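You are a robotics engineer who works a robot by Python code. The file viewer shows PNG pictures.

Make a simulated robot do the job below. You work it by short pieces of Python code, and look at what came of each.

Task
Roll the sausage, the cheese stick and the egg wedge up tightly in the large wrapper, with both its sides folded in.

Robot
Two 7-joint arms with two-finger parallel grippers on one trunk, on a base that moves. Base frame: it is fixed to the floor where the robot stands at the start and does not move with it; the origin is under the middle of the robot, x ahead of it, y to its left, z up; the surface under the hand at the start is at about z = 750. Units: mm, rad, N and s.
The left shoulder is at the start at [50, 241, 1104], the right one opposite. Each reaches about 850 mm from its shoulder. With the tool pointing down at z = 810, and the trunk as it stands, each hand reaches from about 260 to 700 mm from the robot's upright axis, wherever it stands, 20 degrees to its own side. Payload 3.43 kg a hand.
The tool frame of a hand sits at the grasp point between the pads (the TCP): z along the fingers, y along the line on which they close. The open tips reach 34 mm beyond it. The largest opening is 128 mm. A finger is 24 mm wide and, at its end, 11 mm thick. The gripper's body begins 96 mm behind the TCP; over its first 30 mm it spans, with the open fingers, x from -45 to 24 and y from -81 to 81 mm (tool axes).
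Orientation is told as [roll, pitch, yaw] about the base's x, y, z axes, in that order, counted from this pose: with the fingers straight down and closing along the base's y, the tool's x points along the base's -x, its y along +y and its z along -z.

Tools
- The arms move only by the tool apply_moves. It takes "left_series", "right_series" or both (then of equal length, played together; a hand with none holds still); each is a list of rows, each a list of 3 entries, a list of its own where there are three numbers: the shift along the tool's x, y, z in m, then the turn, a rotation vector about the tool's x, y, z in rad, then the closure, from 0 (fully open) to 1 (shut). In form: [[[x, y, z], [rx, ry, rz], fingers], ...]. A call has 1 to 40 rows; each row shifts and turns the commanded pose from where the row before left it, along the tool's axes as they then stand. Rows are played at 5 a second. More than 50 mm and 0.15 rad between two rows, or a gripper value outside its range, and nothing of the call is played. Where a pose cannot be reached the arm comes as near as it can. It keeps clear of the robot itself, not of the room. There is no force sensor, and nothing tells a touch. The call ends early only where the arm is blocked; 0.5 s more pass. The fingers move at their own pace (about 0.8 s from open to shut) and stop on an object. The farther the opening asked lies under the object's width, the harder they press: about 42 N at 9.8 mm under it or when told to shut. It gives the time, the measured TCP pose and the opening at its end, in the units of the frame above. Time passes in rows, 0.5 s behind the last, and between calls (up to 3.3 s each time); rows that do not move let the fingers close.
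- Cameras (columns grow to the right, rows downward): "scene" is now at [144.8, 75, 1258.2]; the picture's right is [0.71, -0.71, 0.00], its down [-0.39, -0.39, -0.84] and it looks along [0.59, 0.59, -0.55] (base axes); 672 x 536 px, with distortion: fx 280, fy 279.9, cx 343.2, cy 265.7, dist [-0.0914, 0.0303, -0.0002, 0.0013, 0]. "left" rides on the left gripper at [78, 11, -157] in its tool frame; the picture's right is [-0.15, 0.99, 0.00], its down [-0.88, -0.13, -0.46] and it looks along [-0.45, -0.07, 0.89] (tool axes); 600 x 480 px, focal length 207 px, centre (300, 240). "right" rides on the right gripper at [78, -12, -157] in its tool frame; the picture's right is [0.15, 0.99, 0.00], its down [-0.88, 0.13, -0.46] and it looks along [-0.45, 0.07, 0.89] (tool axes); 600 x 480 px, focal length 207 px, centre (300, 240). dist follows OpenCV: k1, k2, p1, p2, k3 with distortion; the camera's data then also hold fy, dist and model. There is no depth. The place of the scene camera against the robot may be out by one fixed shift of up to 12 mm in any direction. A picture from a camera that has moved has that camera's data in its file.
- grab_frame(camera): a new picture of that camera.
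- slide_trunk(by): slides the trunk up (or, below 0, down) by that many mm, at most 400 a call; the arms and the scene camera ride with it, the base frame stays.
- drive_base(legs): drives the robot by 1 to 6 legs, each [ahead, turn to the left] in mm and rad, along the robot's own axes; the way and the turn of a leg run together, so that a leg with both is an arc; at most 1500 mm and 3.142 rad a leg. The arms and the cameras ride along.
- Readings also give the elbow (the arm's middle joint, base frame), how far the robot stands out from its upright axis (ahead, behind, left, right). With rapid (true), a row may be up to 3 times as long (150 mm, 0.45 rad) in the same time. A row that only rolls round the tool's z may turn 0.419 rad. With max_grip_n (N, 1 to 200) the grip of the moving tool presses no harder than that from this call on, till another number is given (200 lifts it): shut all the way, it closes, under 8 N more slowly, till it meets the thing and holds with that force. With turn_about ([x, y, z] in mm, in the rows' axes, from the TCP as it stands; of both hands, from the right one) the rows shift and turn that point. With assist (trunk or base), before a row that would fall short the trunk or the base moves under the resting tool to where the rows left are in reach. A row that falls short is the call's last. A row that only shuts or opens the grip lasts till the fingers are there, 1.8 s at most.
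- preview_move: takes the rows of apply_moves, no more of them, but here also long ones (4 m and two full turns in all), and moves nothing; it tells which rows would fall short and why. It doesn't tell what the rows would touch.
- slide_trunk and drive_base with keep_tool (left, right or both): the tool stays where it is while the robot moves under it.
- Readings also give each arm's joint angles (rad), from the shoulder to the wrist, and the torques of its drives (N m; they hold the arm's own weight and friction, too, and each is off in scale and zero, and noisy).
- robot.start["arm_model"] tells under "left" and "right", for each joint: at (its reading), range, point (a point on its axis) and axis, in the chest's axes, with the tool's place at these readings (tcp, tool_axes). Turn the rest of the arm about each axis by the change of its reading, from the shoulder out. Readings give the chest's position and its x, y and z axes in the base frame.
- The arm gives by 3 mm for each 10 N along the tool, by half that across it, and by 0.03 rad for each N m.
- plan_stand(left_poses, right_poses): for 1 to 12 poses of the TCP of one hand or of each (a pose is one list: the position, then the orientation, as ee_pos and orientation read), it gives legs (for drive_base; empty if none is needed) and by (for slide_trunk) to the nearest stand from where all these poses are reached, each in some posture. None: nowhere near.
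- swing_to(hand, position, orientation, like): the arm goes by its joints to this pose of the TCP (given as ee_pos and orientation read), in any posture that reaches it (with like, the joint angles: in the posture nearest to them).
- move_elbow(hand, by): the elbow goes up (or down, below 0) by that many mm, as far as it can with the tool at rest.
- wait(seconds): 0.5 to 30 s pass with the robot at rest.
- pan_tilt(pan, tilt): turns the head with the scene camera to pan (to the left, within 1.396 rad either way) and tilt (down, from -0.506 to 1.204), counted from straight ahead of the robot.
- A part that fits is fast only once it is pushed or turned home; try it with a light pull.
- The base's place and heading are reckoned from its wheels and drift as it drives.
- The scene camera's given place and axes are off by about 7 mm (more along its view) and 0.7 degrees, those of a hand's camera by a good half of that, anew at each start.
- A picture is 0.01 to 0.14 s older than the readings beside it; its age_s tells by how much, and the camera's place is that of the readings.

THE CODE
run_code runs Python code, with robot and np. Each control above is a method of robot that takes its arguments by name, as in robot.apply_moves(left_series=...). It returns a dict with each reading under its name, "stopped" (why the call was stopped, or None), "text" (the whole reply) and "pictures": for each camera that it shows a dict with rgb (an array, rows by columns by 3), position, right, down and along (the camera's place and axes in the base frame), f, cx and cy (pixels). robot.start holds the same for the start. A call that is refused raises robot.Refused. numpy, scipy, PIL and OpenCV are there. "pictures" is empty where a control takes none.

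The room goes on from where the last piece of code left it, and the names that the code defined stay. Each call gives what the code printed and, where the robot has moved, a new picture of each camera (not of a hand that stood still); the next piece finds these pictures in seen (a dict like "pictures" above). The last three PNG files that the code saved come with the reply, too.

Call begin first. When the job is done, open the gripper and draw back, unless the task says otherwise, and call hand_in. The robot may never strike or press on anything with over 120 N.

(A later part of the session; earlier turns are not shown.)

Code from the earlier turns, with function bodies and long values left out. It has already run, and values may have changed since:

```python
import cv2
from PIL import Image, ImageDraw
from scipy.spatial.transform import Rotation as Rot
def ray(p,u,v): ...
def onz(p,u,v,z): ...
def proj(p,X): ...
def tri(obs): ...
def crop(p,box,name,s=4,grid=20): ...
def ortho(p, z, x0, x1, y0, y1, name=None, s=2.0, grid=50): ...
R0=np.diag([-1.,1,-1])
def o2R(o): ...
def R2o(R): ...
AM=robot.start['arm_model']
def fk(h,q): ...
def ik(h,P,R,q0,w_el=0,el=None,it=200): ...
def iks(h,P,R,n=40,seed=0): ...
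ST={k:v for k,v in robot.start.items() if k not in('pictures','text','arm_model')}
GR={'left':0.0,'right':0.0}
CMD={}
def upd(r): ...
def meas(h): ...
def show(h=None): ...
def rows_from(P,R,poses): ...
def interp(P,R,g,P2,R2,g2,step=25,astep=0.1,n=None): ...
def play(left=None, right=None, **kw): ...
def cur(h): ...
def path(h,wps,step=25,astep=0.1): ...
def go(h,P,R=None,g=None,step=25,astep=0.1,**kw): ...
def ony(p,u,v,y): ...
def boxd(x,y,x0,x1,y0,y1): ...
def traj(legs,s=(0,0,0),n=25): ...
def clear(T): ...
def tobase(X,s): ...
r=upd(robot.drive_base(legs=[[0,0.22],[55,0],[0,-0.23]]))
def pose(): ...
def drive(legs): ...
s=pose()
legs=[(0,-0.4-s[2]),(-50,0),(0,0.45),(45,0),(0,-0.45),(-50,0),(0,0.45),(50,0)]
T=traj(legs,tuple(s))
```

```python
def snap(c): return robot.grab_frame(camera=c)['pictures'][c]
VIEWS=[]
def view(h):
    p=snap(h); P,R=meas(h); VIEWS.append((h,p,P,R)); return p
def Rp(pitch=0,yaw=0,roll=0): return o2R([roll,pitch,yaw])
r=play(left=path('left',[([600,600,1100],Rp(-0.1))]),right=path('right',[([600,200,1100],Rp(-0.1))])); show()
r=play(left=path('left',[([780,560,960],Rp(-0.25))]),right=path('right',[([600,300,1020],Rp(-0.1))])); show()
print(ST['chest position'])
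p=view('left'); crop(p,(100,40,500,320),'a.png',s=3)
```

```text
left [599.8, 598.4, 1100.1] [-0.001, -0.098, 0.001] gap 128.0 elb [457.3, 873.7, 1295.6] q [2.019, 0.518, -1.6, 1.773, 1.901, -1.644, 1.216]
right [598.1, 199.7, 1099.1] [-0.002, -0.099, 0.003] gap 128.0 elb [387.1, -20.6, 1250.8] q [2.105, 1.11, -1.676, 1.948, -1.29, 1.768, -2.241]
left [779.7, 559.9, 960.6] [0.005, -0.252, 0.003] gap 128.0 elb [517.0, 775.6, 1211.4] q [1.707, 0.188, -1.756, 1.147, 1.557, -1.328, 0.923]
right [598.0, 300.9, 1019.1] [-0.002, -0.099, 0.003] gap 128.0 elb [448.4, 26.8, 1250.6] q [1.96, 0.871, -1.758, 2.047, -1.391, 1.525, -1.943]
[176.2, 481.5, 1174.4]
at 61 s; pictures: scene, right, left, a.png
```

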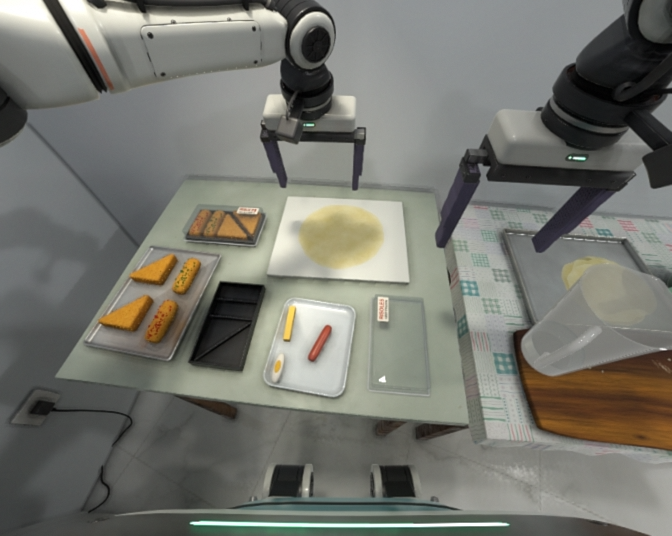

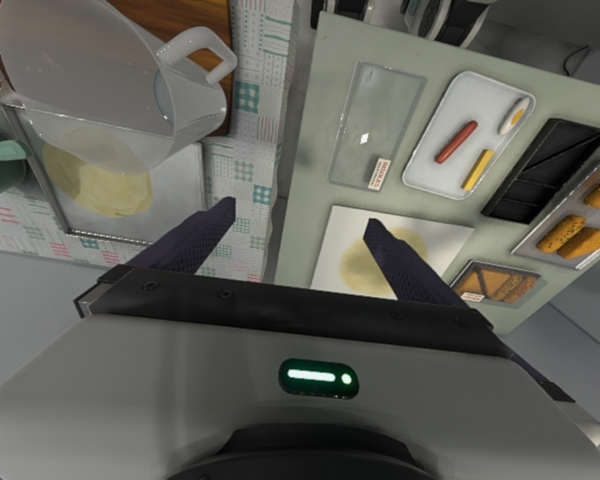

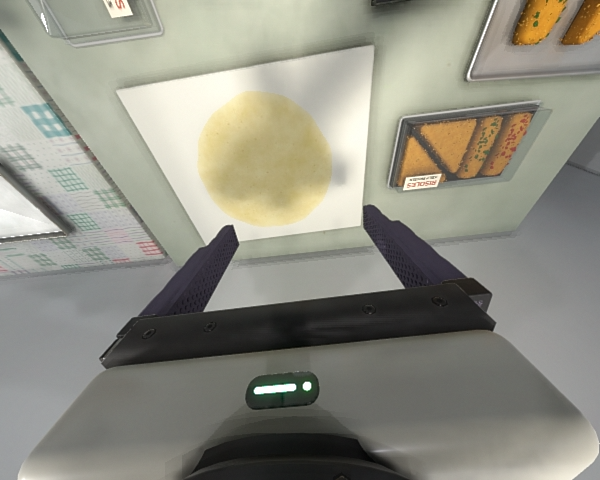

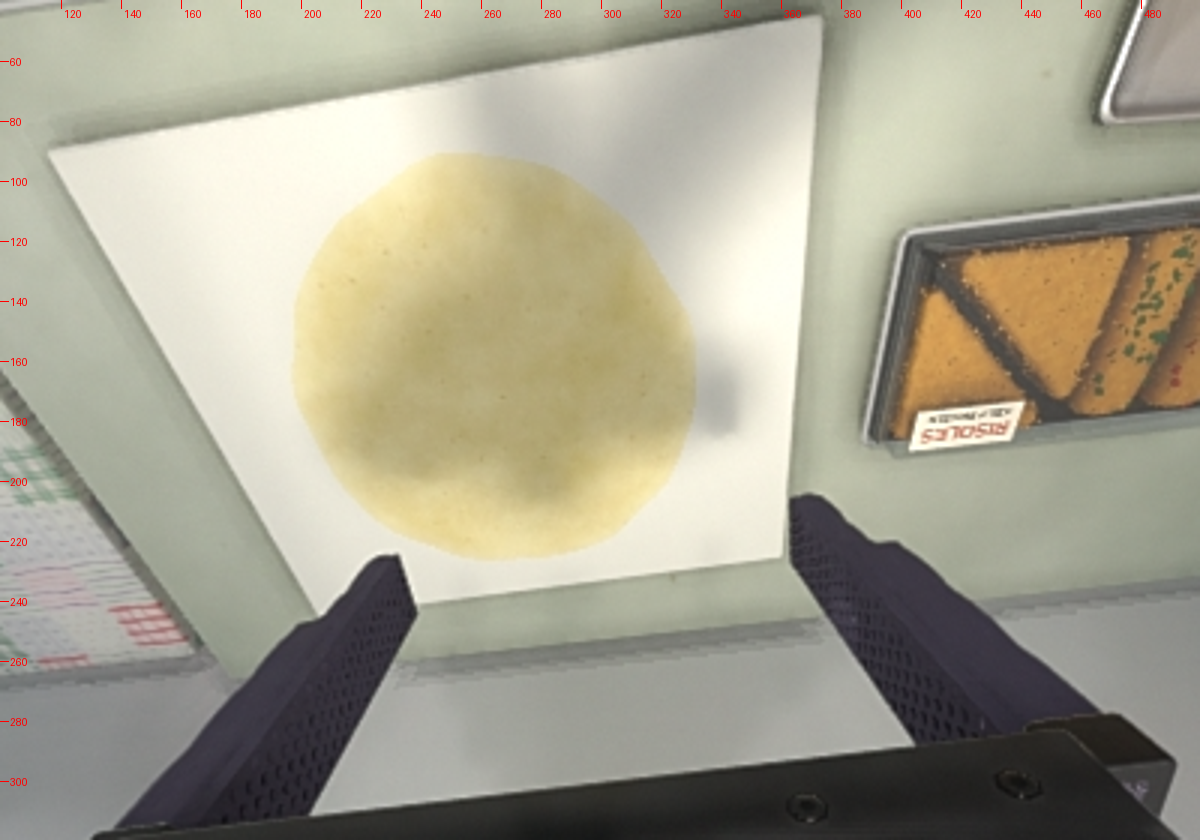

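```python
def views(h,lst):
    for P,o in lst:
        r=go(h,P,o2R(o),step=35,astep=0.14)
        Pm,Rm=meas(h); print(h,P,o,'err',Pm-np.array(P),r['stopped'],ST[h+'_joint angles'],ST[h+'_elbow'])
        view(h)
views('left',[([720,560,930],[0,-0.1,0]),([760,600,900],[-0.1,-0.4,-0.6]),([760,560,930],[0,-0.3,-1.2]),([740,500,940],[0.0,-0.25,0.6]),([660,560,900],[0,-0.5,0.0]),([560,580,930],[0,0.0,0.0])])
go('left',[620,720,1000],Rp(-0.1),step=35)
views('right',[([760,480,950],[0,-0.25,0]),([720,470,920],[0,-0.1,0.1]),([760,440,900],[0.1,-0.4,0.6]),([760,480,930],[0,-0.3,1.2]),([740,500,940],[0.0,-0.25,-0.6]),([660,480,900],[0,-0.5,0.0])])
go('right',[620,300,1020],Rp(-0.1),step=35)
ims=[Image.fromarray(v[1]['rgb'][:330]) for v in VIEWS]
W=Image.new('RGB',(600*3,330*5))
for i,im in enumerate(ims): W.paste(im,((i%3)*600,(i//3)*330))
W.save('a.png')
```

```text
left [720, 560, 930] [0, -0.1, 0] err [ 0.6 -1.   2.4] None [1.682, 0.243, -1.768, 1.302, 1.63, -1.382, 1.002] [514.2, 793.5, 1201.8]
left [760, 600, 900] [-0.1, -0.4, -0.6] err [ 0.4 -0.9  2. ] None [1.555, 0.527, -1.723, 1.417, 1.58, -0.997, 0.22] [483.1, 876.8, 1167.5]
left [760, 560, 930] [0, -0.3, -1.2] err [ 0.4 -1.8  2.2] None [1.576, 0.33, -1.649, 1.169, 1.73, -1.23, -0.436] [511.5, 821.6, 1178.0]
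left [740, 500, 940] [0.0, -0.25, 0.6] err [-1.  -0.2  0.4] None [1.717, -0.03, -1.824, 1.089, 1.569, -1.431, 1.672] [519.8, 712.1, 1212.1]
left [660, 560, 900] [0, -0.5, 0.0] err [ 0.2 -1.3  0.7] None [1.785, 0.36, -2.018, 1.943, 1.082, -1.162, 1.703] [502.3, 832.0, 1226.9]
left [560, 580, 930] [0, 0.0, 0.0] err [-1.4 -2.2  1.8] None [1.824, 0.469, -1.876, 1.957, 1.709, -1.307, 1.384] [485.7, 863.9, 1240.2]
right [760, 480, 950] [0, -0.25, 0] err [-2.  -0.9 -0.2] None [1.719, 0.162, -1.798, 1.229, -1.59, 1.325, -2.012] [545.4, 228.0, 1217.8]
right [720, 470, 920] [0, -0.1, 0.1] err [-0.6 -0.3 -1.9] None [1.665, 0.213, -1.787, 1.295, -1.515, 1.36, -2.11] [546.1, 212.6, 1200.5]
right [760, 440, 900] [0.1, -0.4, 0.6] err [-0.4 -0.1 -1.2] None [1.562, 0.497, -1.747, 1.471, -1.644, 0.986, -2.704] [524.2, 124.8, 1169.3]
right [760, 480, 930] [0, -0.3, 1.2] err [ -1.3 -23.1 -18.1] None [1.576, 0.426, -1.714, 1.372, -1.543, 1.068, -3.011] [535.2, 147.2, 1172.0]
right [740, 500, 940] [0.0, -0.25, -0.6] err [  7.  -19.7 -16.1] None [1.644, 0.061, -1.768, 1.091, -1.614, 1.468, -1.115] [546.1, 260.3, 1193.9]
right [660, 480, 900] [0, -0.5, 0.0] err [  3.5   9.5 -14.8] None [1.707, 0.141, -1.977, 1.745, -1.99, 1.318, -1.014] [546.5, 235.2, 1210.2]
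at 83 s; pictures: scene, right, left, a.png
```

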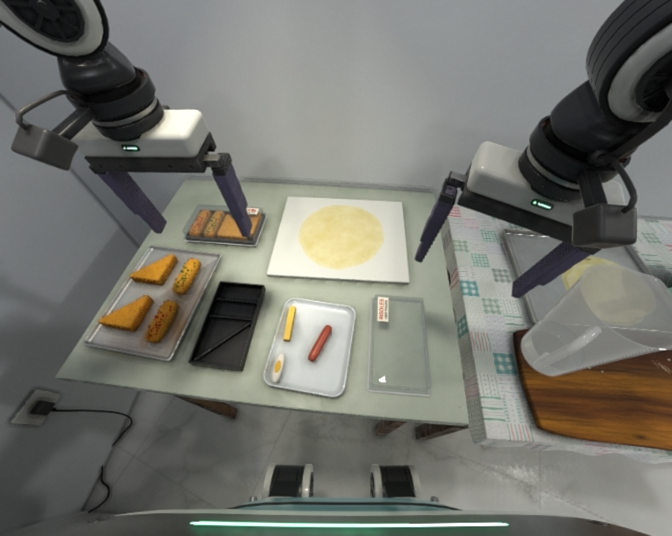

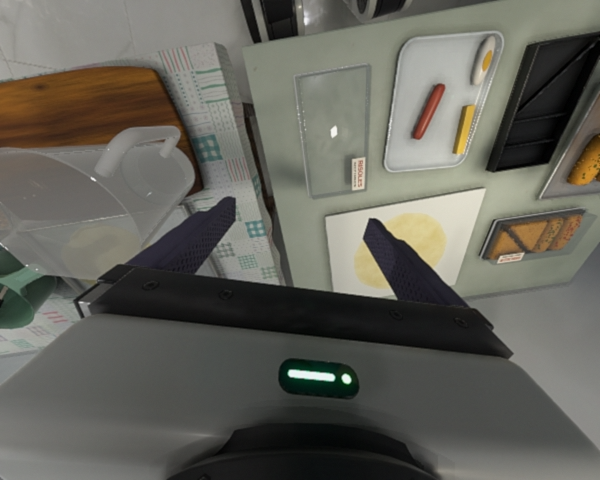

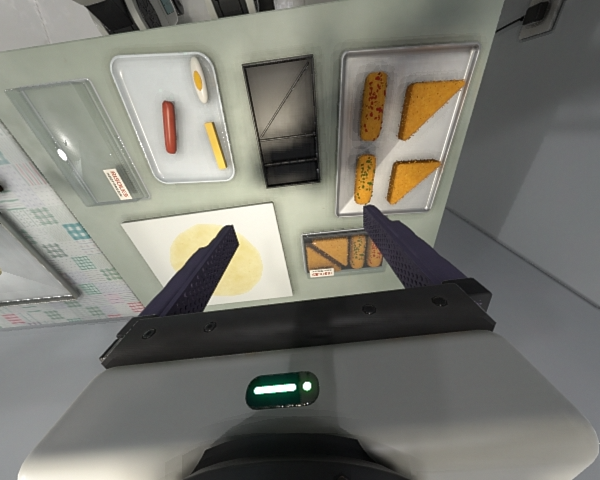

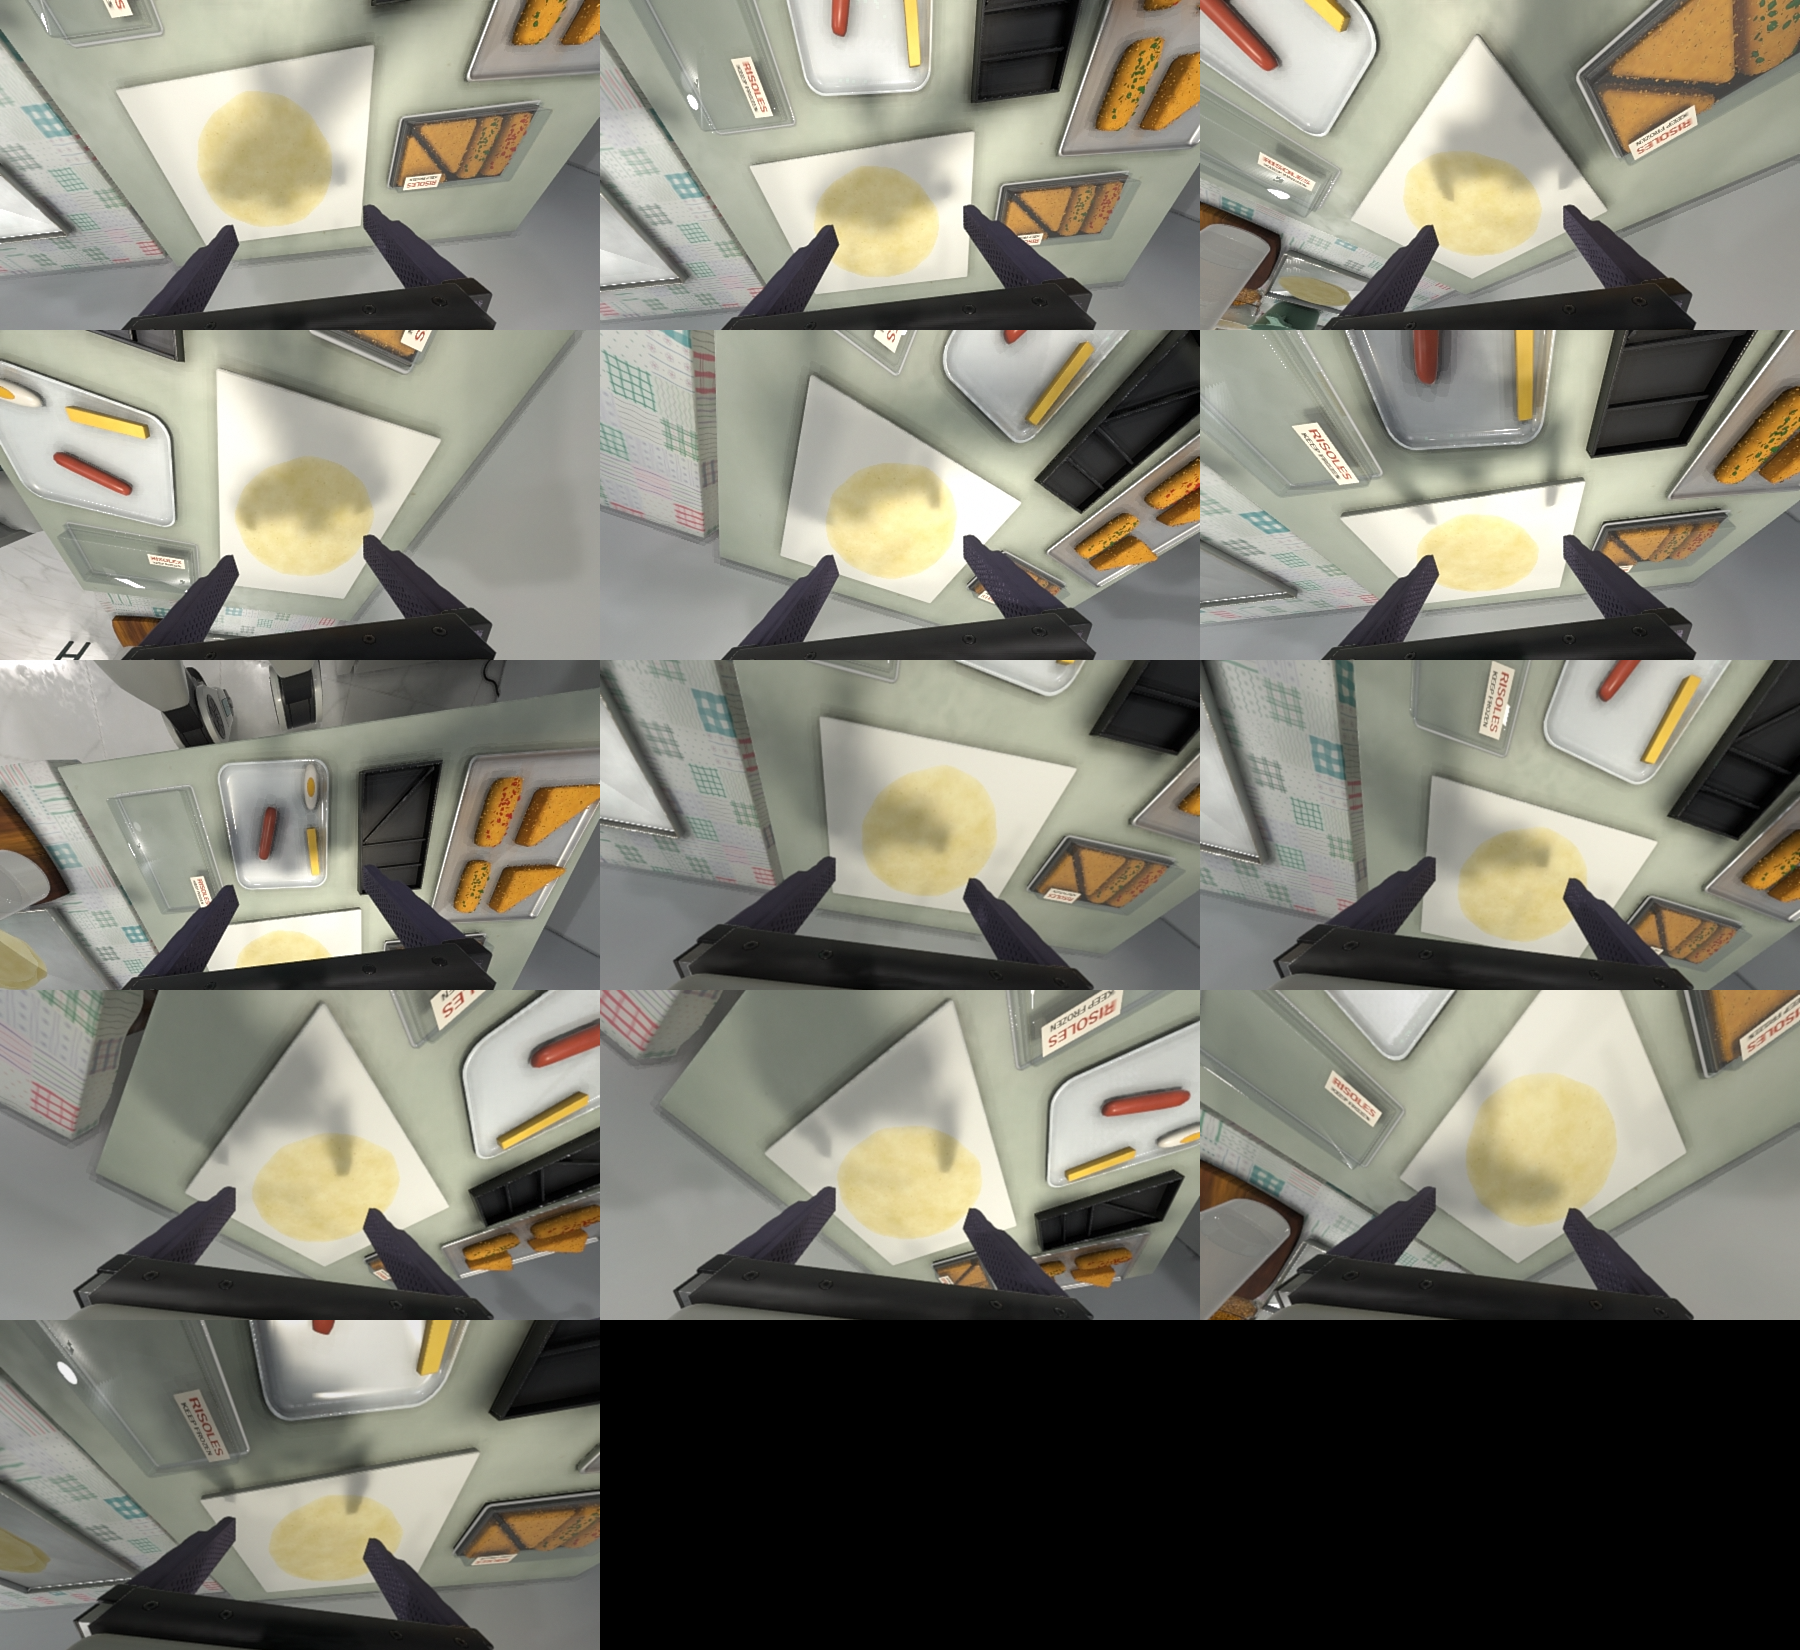

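```python
CMD.pop('right',None)
_KNOWN=('t:','left','right','trunk travel','robot x','stands out','chest','head pan')
def extra(r): return [l for l in r['text'].split('\n') if not l.startswith(_KNOWN)]
def play(left=None,right=None,check=True,tol=5,**kw):
    L={'left':left,'right':right}; L={h:list(v) for h,v in L.items() if v}
    n=max(len(v) for v in L.values())
    for h in L: L[h]+= [L[h][-1]]*(n-len(L[h]))
    i=0
    while i<n:
        a={}
        for h in L:
            P,R=cur(h); a[h+'_series']=rows_from(P,R,L[h][i:i+40])
        if check:
            pv=robot.preview_move(**a)
            global LASTPV; LASTPV=pv
            if 'short' in pv['text'] and 'no row' not in pv['text'].lower() and 'none' not in pv['text'].lower():
                raise RuntimeError('preview: '+pv['text'])
        r=upd(robot.apply_moves(**a,**kw))
        ex=extra(r)
        if ex: print('NOTE',ex)
        bad=bool(r['stopped']) or any('short' in l for l in ex)
        for h in L:
            e=L[h][min(i+39,n-1)]; CMD[h]=(e[0],e[1]); GR[h]=e[2]
            Pm,Rm=meas(h); d=Pm-e[0]; da=np.linalg.norm(Rot.from_matrix(Rm@e[1].T).as_rotvec())
            if np.linalg.norm(d)>tol or da>0.04: print('OFF',h,d,round(da,3))
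        if bad:
            for h in L: CMD.pop(h,None)
            raise RuntimeError('stopped/short: %s %s'%(r['stopped'],ex))
        i+=40
    return r
P,R=meas('right')
pv=robot.preview_move(right_series=rows_from(P,R,[(P+[0,0,10],R,0)])); print(pv)
pv=robot.preview_move(right_series=rows_from(P,R,[(P+[500,0,10],R,0)])); print(pv)
show()
# camera mount as reported
for h,p,P,R in VIEWS:
    Rc=np.stack([p['right'],p['down'],p['along']],1)
    print(h,R.T@(p['position']-P),Rot.from_matrix(R.T@Rc).as_rotvec())
```

```text
{'stopped': None, 'text': 'every row is in reach', 'every row is in reach': '', 'pictures': {}}
{'stopped': None, 'text': 'right hand would fall short: row 1 (row 1: the arm is stretched; short by 201.0 mm and 0.0 rad; no clear posture reaches the last pose from here; it does with the base 300.0 mm ahead and 0.0 to the left; with assist the robot looks for a place from which the rows are in reach)', 'right hand would fall short': 'row 1 (row 1: the arm is stretched; short by 201.0 mm and 0.0 rad; no clear posture reaches the last pose from here; it does with the base 300.0 mm ahead and 0.0 to the left; with assist the robot looks for a place from which the rows are in reach)', 'pictures': {}}
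left [619.3, 720.1, 1000.3] [0.003, -0.098, 0.003] gap 128.0 elb [404.6, 949.7, 1255.2] q [1.981, 0.836, -1.887, 1.899, 1.744, -1.429, 0.97]
right [567.9, 325.5, 991.2] [0.08, -0.08, -0.335] gap 128.0 elb [450.0, 31.3, 1251.0] q [1.953, 0.866, -1.819, 2.178, -1.429, 1.398, -1.477]
left [  76.521   12.13  -157.807] [-0.348 -0.406  1.682]
left [  77.839   10.54  -157.065] [-0.349 -0.405  1.679]
left [  77.864   11.656 -157.073] [-0.35  -0.404  1.682]
left [  77.273   11.081 -156.171] [-0.349 -0.404  1.683]
left [  77.954   10.003 -157.347] [-0.35  -0.406  1.683]
left [  76.76    10.659 -157.865] [-0.349 -0.409  1.683]
left [  77.341   13.155 -157.756] [-0.35  -0.405  1.68 ]
right [  76.385  -11.593 -156.136] [-0.392 -0.338  1.394]
right [  78.691  -12.787 -157.7  ] [-0.391 -0.335  1.395]
right [  78.326  -11.962 -157.428] [-0.391 -0.338  1.392]
right [  78.289  -12.589 -156.6  ] [-0.39  -0.336  1.396]
right [  76.384  -12.913 -156.888] [-0.391 -0.336  1.393]
right [  77.555  -12.343 -156.789] [-0.388 -0.335  1.394]
at 83 s; pictures: scene
```

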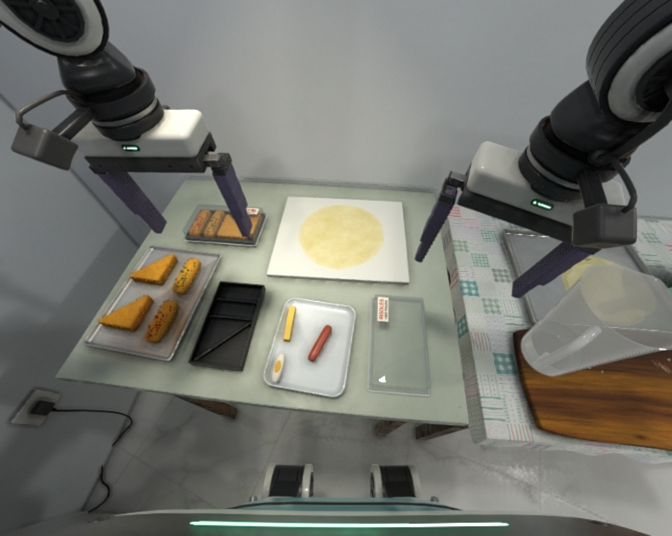

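```python
from scipy.optimize import least_squares
from scipy.ndimage import map_coordinates, gaussian_filter
def corr(p,c):
    Rc=np.stack([p['right'],p['down'],p['along']],1); U,_,Vt=np.linalg.svd(Rc); Rc=U@Vt
    R2=Rc@Rot.from_rotvec(c[3:6]).as_matrix()
    q=dict(p); q['position']=p['position']+Rc@c[:3]; q['right'],q['down'],q['along']=R2.T
    return q
def bcorners(b):
    cx,cy,z,a,w,l=b; ex=np.array([np.cos(a),np.sin(a),0]); ey=np.array([-np.sin(a),np.cos(a),0]); c=np.array([cx,cy,z])
    return np.array([c-ex*l/2-ey*w/2,c-ex*l/2+ey*w/2,c+ex*l/2+ey*w/2,c+ex*l/2-ey*w/2])  # NR NL FL FR
# hand-read corners: view index -> {corner:(u,v)}
CL={0:{0:(116,90),1:(373,45),2:(360,225)},1:{0:(150,165),1:(374,132),2:(367,276)},2:{0:(150,218),1:(278,35),2:(408,212),3:(277,279)},
3:{1:(217,40),2:(441,110),3:(345,269)},4:{0:(211,46),1:(421,173),2:(331,273),3:(180,226)},5:{0:(140,186),1:(385,151),2:(363,251)},
7:{0:(221,56),1:(477,109)},8:{0:(233,116),1:(458,183),3:(220,272)},9:{0:(322,11),1:(448,217),2:(325,275),3:(185,205)},10:{0:(347,10),1:(416,236),3:(165,163)},11:{0:(199,190),2:(486,161),3:(317,272)},12:{0:(201,179),1:(479,130)}}
def unpack(x): return x[:6],{'left':x[6:12],'right':x[12:18]}
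def res0(x):
    b,C=unpack(x); B=bcorners(b); r=[]
    for i,d in CL.items():
        h,p,_,_=VIEWS[i]; q=corr(p,C[h])
        for k,uv in d.items(): r+=list(proj(q,B[k])[0]-uv)
    for h in C: r+=list(C[h][:3]/3)+list(C[h][3:]/0.006)
    return np.array(r)
x0=np.r_[795,525,778,-0.02,310,260,np.zeros(12)]
s0=least_squares(res0,x0,loss='soft_l1'); print(s0.x, np.sqrt(np.mean(s0.fun**2)))
def edgepts(x,rng=4):
    b,C=unpack(x); B=bcorners(b); out=[]
    for i,(h,p,_,_) in enumerate(VIEWS):
        q=corr(p,C[h]); g=gaussian_filter(p['rgb'].astype(float).mean(2),0.6); dark=cv2.dilate(((p['rgb'].mean(2)<75)&(p['rgb'][...,2].astype(int)>=p['rgb'][...,1].astype(int)+3)).astype(np.uint8),np.ones((11,11)))
        cen=proj(q,B.mean(0))[0]
        for k in range(4):
            a,c=proj(q,B[[k,(k+1)%4]]); t=(c-a)/np.linalg.norm(c-a); n=np.array([-t[1],t[0]]); 
            if n@(a-cen)<0: n=-n
            for s in np.linspace(.05,.95,20):
                m=a+(c-a)*s
                if not(6<m[0]<594 and 6<m[1]<280) or dark[int(m[1]),int(m[0])]: continue
                d=np.arange(-rng,rng+.01,.1); pr=np.mean([map_coordinates(g,[m[1]+n[1]*d+t[1]*j,m[0]+n[0]*d+t[0]*j],order=3) for j in(-1.5,0,1.5)],0) if False else np.mean([map_coordinates(g,[m[1]+n[1]*d+t[1]*j,m[0]+n[0]*d+t[0]*j],order=1) for j in(-2,-1,0,1,2)],0)
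                gr=-gaussian_filter(np.gradient(pr),4); j=gr.argmax()
                if gr[j]>0.8 and 3<j<len(d)-4: out.append((i,k,m+n*d[j]))
    return out
def res1(x,E):
    b,C=unpack(x[:18]); B=bcorners(b); r=[]; Q={}
    for i,(h,p,_,_) in enumerate(VIEWS): Q[i]=proj(corr(p,C[h]),B)
    for i,k,m in E:
        a,c=Q[i][k],Q[i][(k+1)%4]; t=(c-a)/np.linalg.norm(c-a); r.append((t[0]*(m-a)[1]-t[1]*(m-a)[0])/2)
    for h in C: r+=list(C[h][:3]/3)+list(C[h][3:]/0.006)
    return np.array(r)
x=s0.x
for it in range(2):
    E=edgepts(x,3); s1=least_squares(res1,x,args=(E,),loss='soft_l1',f_scale=0.5); x=s1.x
    print(len(E),x,2*np.sqrt(np.mean(s1.fun[:-12]**2)))
cov=np.linalg.inv(s1.jac.T@s1.jac); print(np.sqrt(np.diag(cov)))
BOARD,CC=unpack(x); print(bcorners(BOARD))
```

```text
[786.17  515.809 787.184  -0.009 298.948 248.456   0.565  -3.748  -2.766   0.005   0.003   0.001   0.244   3.442   1.094   0.003  -0.006  -0.008] 1.3079662574538162
797 [786.141 515.656 789.78   -0.008 301.452 250.67   -0.704  -2.243  -5.687   0.003   0.007   0.004  -0.859   5.981  -1.429   0.005  -0.002  -0.009] 0.5027267864905357
796 [786.139 515.657 789.832  -0.008 301.462 250.664  -0.623  -2.178  -5.713   0.003   0.007   0.004  -0.838   6.036  -1.474   0.005  -0.002  -0.009] 0.5055680469777879
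[0.334 0.27  1.335 0.004 1.008 0.95  1.373 1.611 1.33  0.003 0.004 0.003 1.118 1.76  1.337 0.004 0.004 0.004]
[[659.588 365.948 789.832]
 [662.033 667.4   789.832]
 [912.689 665.367 789.832]
 [910.244 363.914 789.832]]
at 83 s; pictures: none, as the robot has not moved
```

```python
def cam(h,p): return corr(p,CC[h])
def tipbox(P,R,gap,L=0):
    pts=[]
    for s in(-1,1):
        pts.append([P+R@np.array([x,s*(gap/2+y),34-L]) for x,y in((12,0),(-12,0),(-12,11),(12,11))])
    return np.array(pts)
def overlay(p,box,name,polys,s=6):
    im=Image.fromarray(p['rgb']).crop(box); im=im.resize((im.width*s,im.height*s),Image.BICUBIC); d=ImageDraw.Draw(im)
    for pl in polys:
        uv=(proj(p,pl)-box[:2]+.5)*s; d.line([tuple(a) for a in np.vstack([uv,uv[:1]])],fill=(255,0,0))
    if name: im.save(name)
    return im
W=Image.new('RGB',(1320,1000))
for j,i in enumerate((3,10)):
    h,p,P,R=VIEWS[i]; W.paste(overlay(cam(h,p),(190,180,410,262),None,tipbox(P,R,128)),(0,j*500))
W.save('a.png')
ortho(cam('left',VIEWS[0][1]),789,650,920,360,680,'b.png',s=3.5,grid=20)
ortho(cam('left',VIEWS[6][1]),790,420,640,460,660,'c.png',s=4,grid=20)
```

```text
at 83 s; pictures: a.png, b.png, c.png
```

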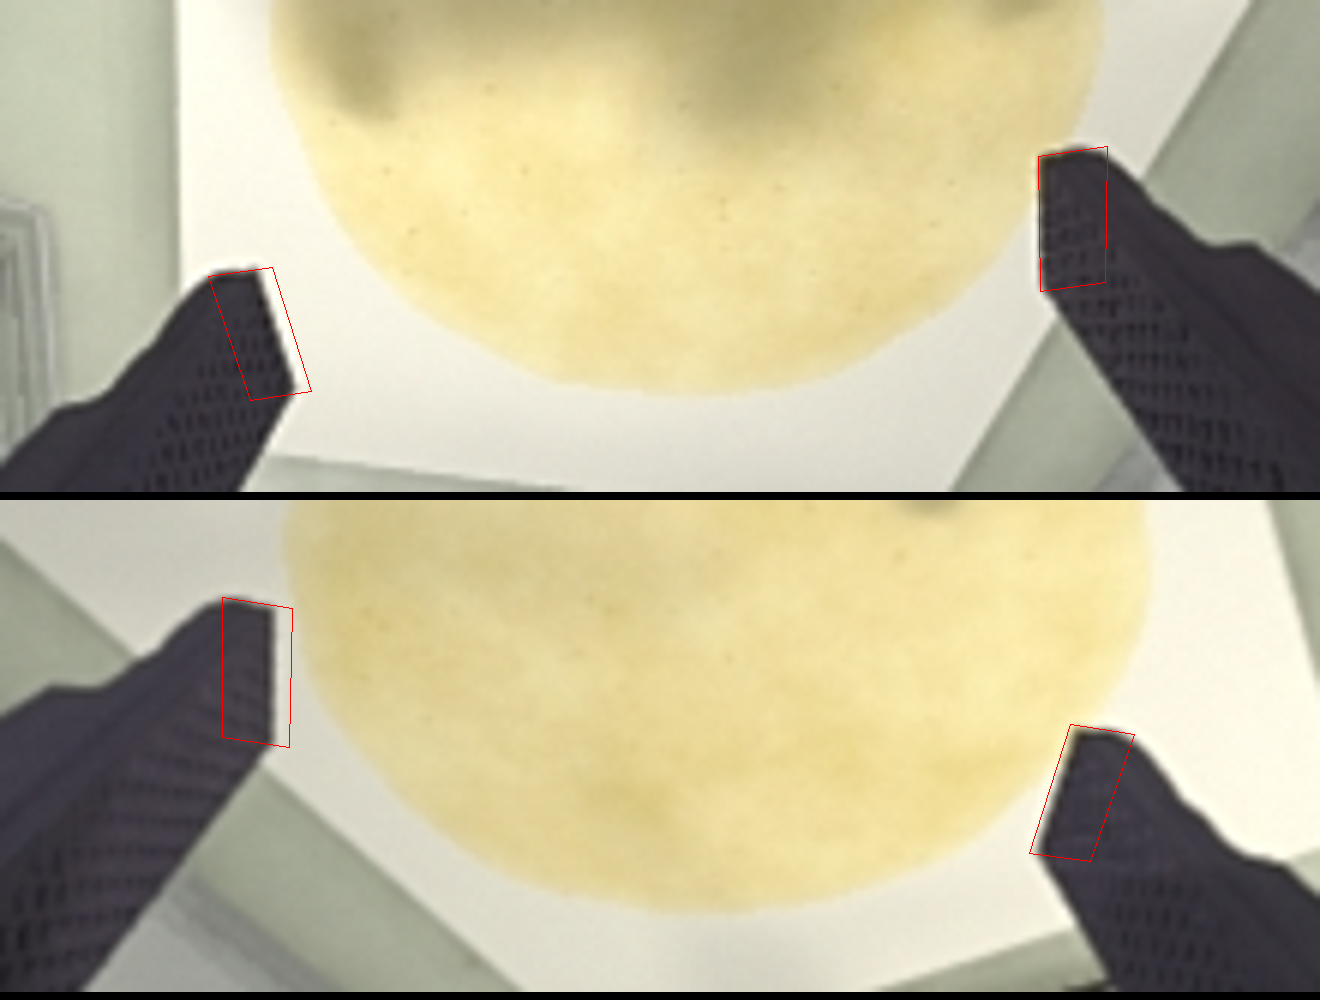

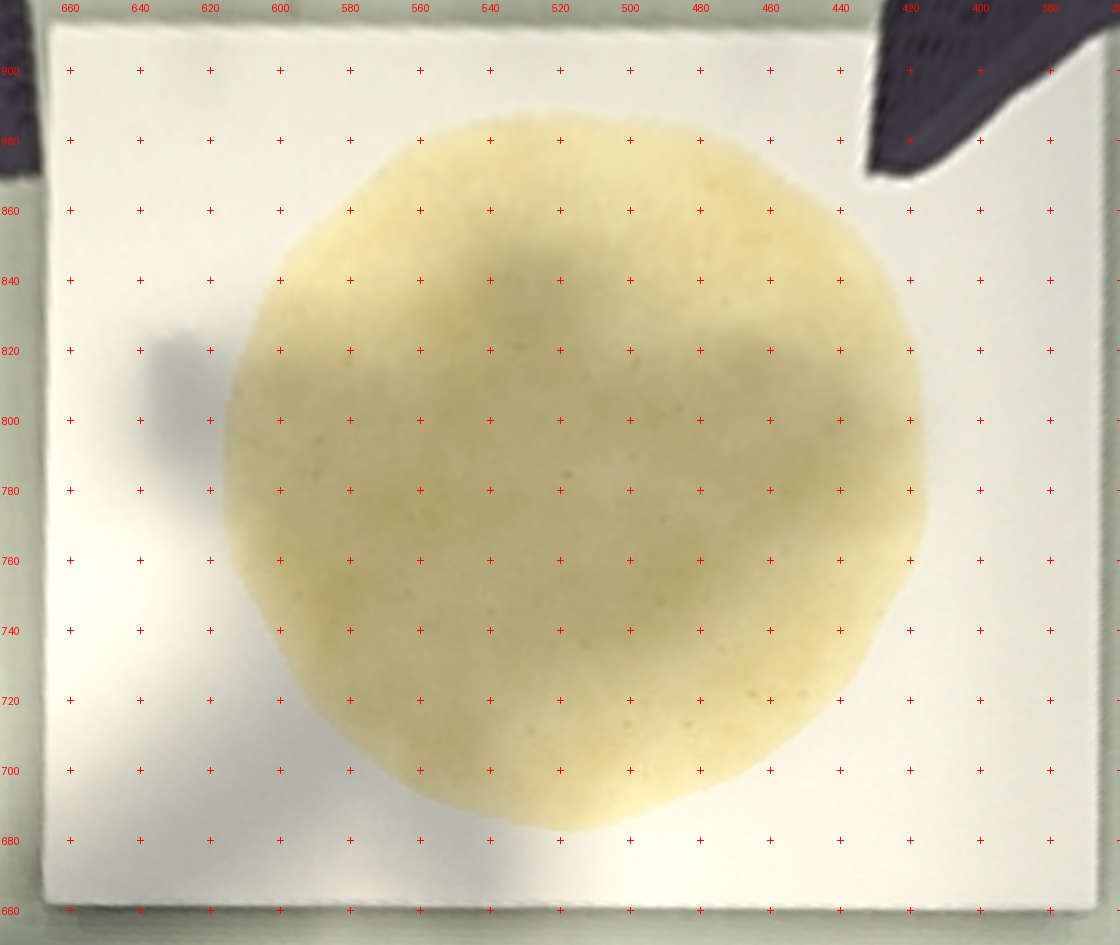

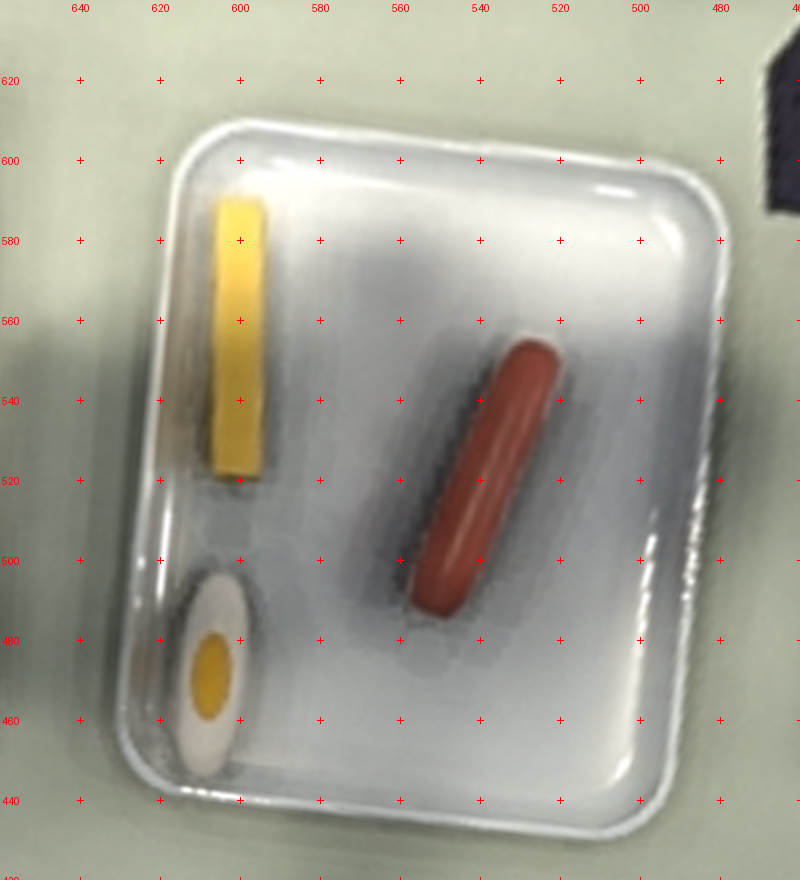

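```python
def tip2tcp(T,R,off=(0,0,34)): return np.array(T,float)-R@np.array(off,float)
def tip(h): P,R=meas(h); return P+R@np.array([0,0,34.])
def gotip(h,T,R=None,g=None,**kw):
    R=cur(h)[1] if R is None else R
    return go(h,tip2tcp(T,R),R,g,**kw)
def G(gap): return 1-gap/128
CMD.clear()
r=play(left=path('left',[([690,635,900],R0,1.0)]),right=path('right',[([620,330,980],Rp(-0.1),1.0)])); show()
gotip('left',[690,635,800],R0)
for z in (797,795,793,792,791,790,789,788,787,786):
    gotip('left',[690,635,z],R0,check=False); print(z,tip('left'),ST['left_joint torques'][:4],ST['chest position'][2])
gotip('left',[690,635,800],R0); print(tip('left'),ST['left_joint torques'][:4])
```

```text
left [690.3, 632.7, 901.9] [-0.002, -0.008, -0.002] gap 0.3 elb [496.7, 852.7, 1209.2] q [1.707, 0.431, -1.902, 1.435, 1.73, -1.314, 0.913]
right [618.0, 329.7, 979.1] [-0.007, -0.101, -0.002] gap 0.2 elb [478.3, 54.7, 1245.9] q [1.888, 0.754, -1.824, 1.974, -1.47, 1.424, -1.897]
797 [689.97  633.832 798.4  ] [13.0, -0.35, 4.3, -0.92] 1179.6
795 [690.37 631.9  796.2 ] [13.21, 0.28, 4.4, -0.52] 1179.6
793 [691.17  633.432 794.5  ] [13.03, -0.36, 4.44, -0.56] 1179.6
792 [689.87  634.132 793.9  ] [13.05, -0.27, 4.37, -0.93] 1179.6
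791 [690.57  633.332 792.5  ] [13.0, -0.31, 4.33, -0.96] 1179.6
790 [690.57  633.332 792.5  ] [13.2, -0.23, 4.26, -0.79] 1179.6
789 [690.606 633.399 792.501] [11.35, -0.44, 3.86, -1.12] 1179.7
788 [690.57  633.366 792.5  ] [10.67, -0.46, 3.48, -1.07] 1179.7
OFF left [ 0.4 -1.6  5.4] 0.005
787 [690.57  633.366 792.4  ] [9.99, -0.58, 3.15, -1.13] 1178.0
OFF left [ 0.4 -1.6  6.4] 0.005
786 [690.57  633.366 792.4  ] [9.22, -0.63, 2.79, -1.08] 1178.0
[691.87  632.398 802.001] [13.03, 0.38, 4.55, -0.36]
at 91 s; pictures: scene, right, left
```

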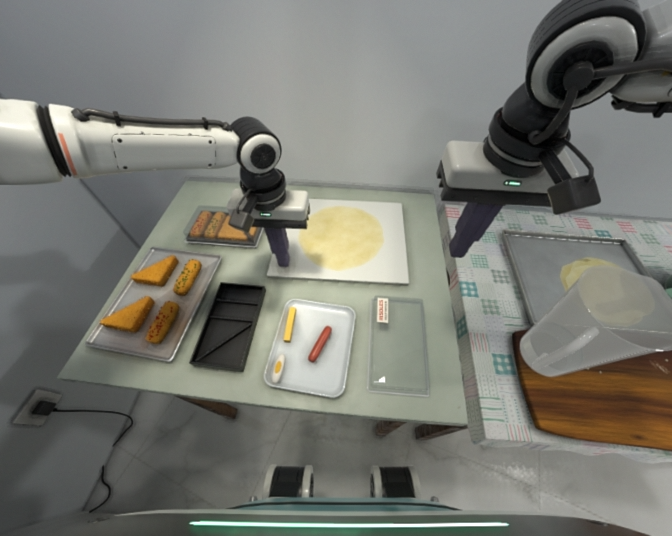

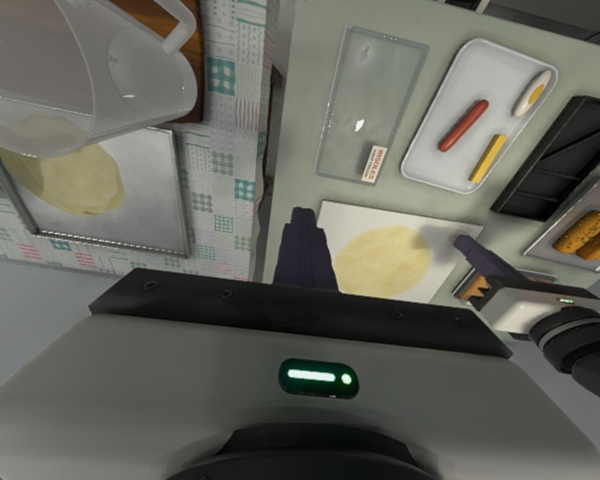

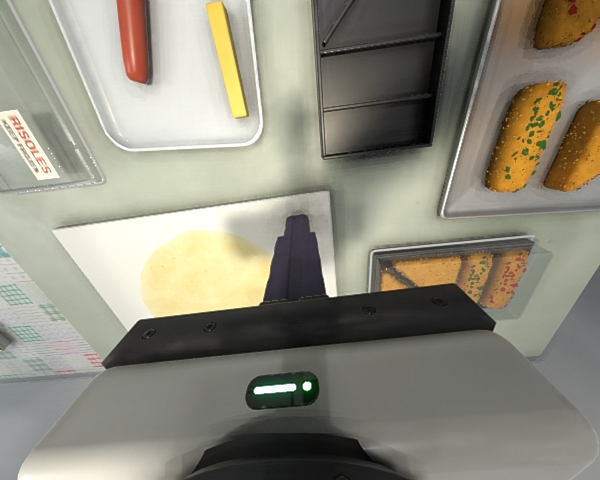

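```python
ZB=791.5
CMD['left']=(CMD['left'][0]+np.array([0.5,-1.7,1.5]),CMD['left'][1])
def sync(h,gain=0.3):
    if h not in CMD: return
    P,R=CMD[h]; Pm,Rm=meas(h)
    if np.linalg.norm(Pm-P)<4:
        CMD[h]=(P+gain*(Pm-P), Rot.from_rotvec(gain*0.5*Rot.from_matrix(Rm@R.T).as_rotvec()).as_matrix()@R)
def chest(): return np.array(ST['chest position']), np.array(ST['chest axes']).T
def ikw(h,P,R,q0=None):
    c,Rc=chest(); q0=ST[h+'_joint angles'] if q0 is None else q0
    q,e=ik(h,Rc.T@(np.array(P)-c),Rc.T@R,q0,it=60)
    pts=fk(h,q)[2]@Rc.T+c
    return q,e,pts
MOUNT={}
for h in('left','right'):
    L=[(R.T@(cam(h,p)['position']-P),R.T@np.stack([cam(h,p)[k] for k in('right','down','along')],1)) for hh,p,P,R in VIEWS if hh==h]
    MOUNT[h]=(np.mean([a for a,b in L],0),Rot.from_matrix([b for a,b in L]).mean().as_matrix())
print(MOUNT)
def vcam(h,P,R):
    Rc=R@MOUNT[h][1]; return dict(position=P+R@MOUNT[h][0],right=Rc[:,0],down=Rc[:,1],along=Rc[:,2],f=207.3,cx=300,cy=240)
def spheres(h,P,R,gap):
    S=[]
    for s in(-1,1):
        for z,r in((24,13),(5,14),(-20,16),(-50,18),(-80,20)): S.append((0,s*(gap/2+r-7),z,r))
    for y in(-70,-35,0,35,70):
        S+=[(-10,y,-122,38),(-10,y,-150,36)]
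    S+=[(0,0,-190,48),(0,0,-236,52),(88,11 if h=='left' else -12,-175,30),(55,0,-195,25)]
    S=np.array(S,float); return S[:,:3]@R.T+P,S[:,3]
def armsph(pts):
    e,w=pts[3],pts[5]; return np.array([e+(w-e)*t for t in np.linspace(0,1,7)]),np.full(7,52.)
def sdist(A,B): return (np.linalg.norm(A[0][:,None]-B[0][None],axis=2)-A[1][:,None]-B[1][None]).min()
def cat(*a): return np.vstack([x[0] for x in a]),np.hstack([x[1] for x in a])
def envclear(S):
    C,r=S; d=(C[:,2]-r-ZB-25)
    d=np.minimum(d,1000-C[:,0]-r-15)
    jug=np.maximum(np.hypot(C[:,0]-540,C[:,1]-165)-115-r,C[:,2]-r-965); d=np.minimum(d,jug-15)
    box=np.maximum(700-C[:,1]-r,C[:,2]-r-835); d=np.minimum(d,box)
    return d.min()
def occl(S,a,b):
    C,r=S; d=b-a; t=np.clip((C-a)@d/(d@d),0,0.85); return (np.linalg.norm(a+t[:,None]*d-C,axis=1)-r).min()
def findview(h,T,vdir,others,n=6000,seed=0,rad=35,clr=30,wdir=1.0,gap=None,yaws=(-1.5,1.5)):
    # vdir: unit vector from target to camera wanted; others: list of (P,R,gap) of the other hand
    o='right' if h=='left' else 'left'; rs=np.random.RandomState(seed); T=np.array(T,float); vdir=np.array(vdir,float); vdir/=np.linalg.norm(vdir)
    gap=128*(1-GR[h]) if gap is None else gap
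    OS=cat(*[cat(spheres(o,P,R,g),armsph(ikw(o,P,R)[2])) for P,R,g in others]); OB=spheres(o,*others[0]); OB=(OB[0][10:],OB[1][10:])
    cand=[]
    for i in range(n):
        d=vdir+rs.randn(3)*0.22; d/=np.linalg.norm(d); D=rs.uniform(110,330); C=T+d*D
        R=o2R([rs.uniform(-.9,.9),rs.uniform(-1.1,.3),rs.uniform(*yaws)]); P=C-R@MOUNT[h][0]; v=vcam(h,P,R)
        dep=(T-C)@v['along']
        if dep<60: continue
        u,w=proj(v,T)[0]; m=207*rad/dep
        if not(m<u<600-m and m<w<275-m): continue
        S=spheres(h,P,R,gap)
        if occl((S[0][:10],S[1][:10]),C,T+(T-C)*.17)<rad*0.7: continue
        if envclear(S)<0 or sdist(S,OS)<clr or occl(OB,C,T)<rad*0.4: continue
        cand.append((np.log(np.sqrt(dep*D))+wdir*np.arccos(np.clip(d@vdir,-1,1)),P,R,D,(u,w)))
    cand.sort(key=lambda c:c[0]); rg=np.array(AM[h]['range'])
    for c in cand[:80]:
        q,e,pts=ikw(h,c[1],c[2])
        if e<2e-3 and q[3]>0.5 and (np.minimum(q-rg[:,0],rg[:,1]-q)>0.12).all() and sdist(armsph(pts),OS)>clr and envclear(armsph(pts))>0:
            print('view',c[1],R2o(c[2]),'D',round(c[3]),'uv',np.array(c[4]),'q',q); return c[1],c[2]
    print('none',len(cand))
Rn=Rp(0,-np.pi/2)
Pn=tip2tcp([692,518,ZB],Rn)
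print(ikw('left',Pn,Rn)[:2], ikw('left',Pn+[60,0,40],Rn)[:2])
V=findview('right',[695,518,800],[0,-1,0.6],[(Pn,Rn,24),(Pn+[0,0,60],Rn,24),(Pn+[50,0,50],Rn,24)],n=20000)
```

```text
{'left': (array([  81.948,   11.368, -161.393]), array([[-0.147, -0.881, -0.449],
       [ 0.989, -0.134, -0.06 ],
       [-0.007, -0.453,  0.892]])), 'right': (array([  72.833,  -12.5  , -160.988]), array([[ 0.154, -0.881, -0.447],
       [ 0.988,  0.14 ,  0.064],
       [ 0.006, -0.452,  0.892]]))}
(array([ 1.506,  0.091, -1.879,  1.15 ,  1.642, -1.258, -0.563]), np.float64(2.2497680398908268e-05)) (array([ 1.521, -0.051, -1.814,  0.759,  1.713, -1.37 , -0.819]), np.float64(2.7424986018910028e-06))
view [829.765 422.228 907.628] [ 0.369 -1.009  0.373] D 252 uv [515.812  69.722] q [ 1.454  0.683 -1.893  1.488 -2.168  0.14  -2.348]
at 91 s; pictures: none, as the robot has not moved
```

```python
gotip('left',[690,635,840],R0); sync('left')
gotip('left',[692,518,830],Rn,G(24)); sync('left'); show('left')
go('right',[720,380,950],o2R([0.2,-0.6,0.2])); sync('right')
go('right',*V); sync('right'); show('right')
gotip('left',[692,518,798],Rn); sync('left'); print(tip('left'),ST['left_joint torques'])
def look(h,T,rad=70,name=None,size=800,up=None,p=None,src=None):
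    # virtual upright camera aimed at T
    p=p or (cam(h,snap(h)) if h!='scene' else snap(h)); T=np.array(T,float); C=p['position']; a=T-C; D=np.linalg.norm(a); a/=D
    upv=np.array(up if up is not None else [0,0,1.]); rt=np.cross(a,upv); rt/=np.linalg.norm(rt); dn=np.cross(a,rt)
    f=size/2*D/rad; H=int(size*0.75)
    U,Vv=np.meshgrid((np.arange(size)-size/2)/f,(np.arange(H)-H/2)/f)
    X=C+100*(a+U[...,None]*rt+Vv[...,None]*dn); uv=proj(p,X.reshape(-1,3)).astype(np.float32).reshape(H,size,2)
    img=cv2.remap(p['rgb'],uv[...,0],uv[...,1],cv2.INTER_CUBIC)
    v=dict(position=C,right=rt,down=dn,along=a,f=f,cx=size/2,cy=H/2,rgb=img,src=p)
    if name: Image.fromarray(img).save(name)
    return v
def sheet(vs,name,cols=2):
    ims=[Image.fromarray(v['rgb']) if isinstance(v,dict) else v for v in vs]; w,h=ims[0].size
    W=Image.new('RGB',(w*min(cols,len(ims)),h*((len(ims)+cols-1)//cols)))
    for i,im in enumerate(ims): W.paste(im,((i%cols)*w,(i//cols)*h))
    W.save(name)
sheet([look('right',[700,518,800]),look('left',[700,518,795])],'a.png')
```

```text
left [691.2, 518.1, 865.1] [0.005, -0.002, -1.57] gap 27.0 elb [523.2, 756.0, 1170.5] q [1.546, 0.117, -1.817, 1.196, 1.639, -1.328, -0.545]
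right [829.3, 421.0, 908.2] [0.357, -1.012, 0.376] gap 0.2 elb [495.9, 76.0, 1144.6] q [1.445, 0.686, -1.881, 1.492, -2.203, 0.152, -2.325]
[692.202 517.8   798.1  ] [13.79, -0.1, 4.21, -0.17, -0.01, 0.04, 0.0]
at 101 s; pictures: scene, right, left, a.png
```

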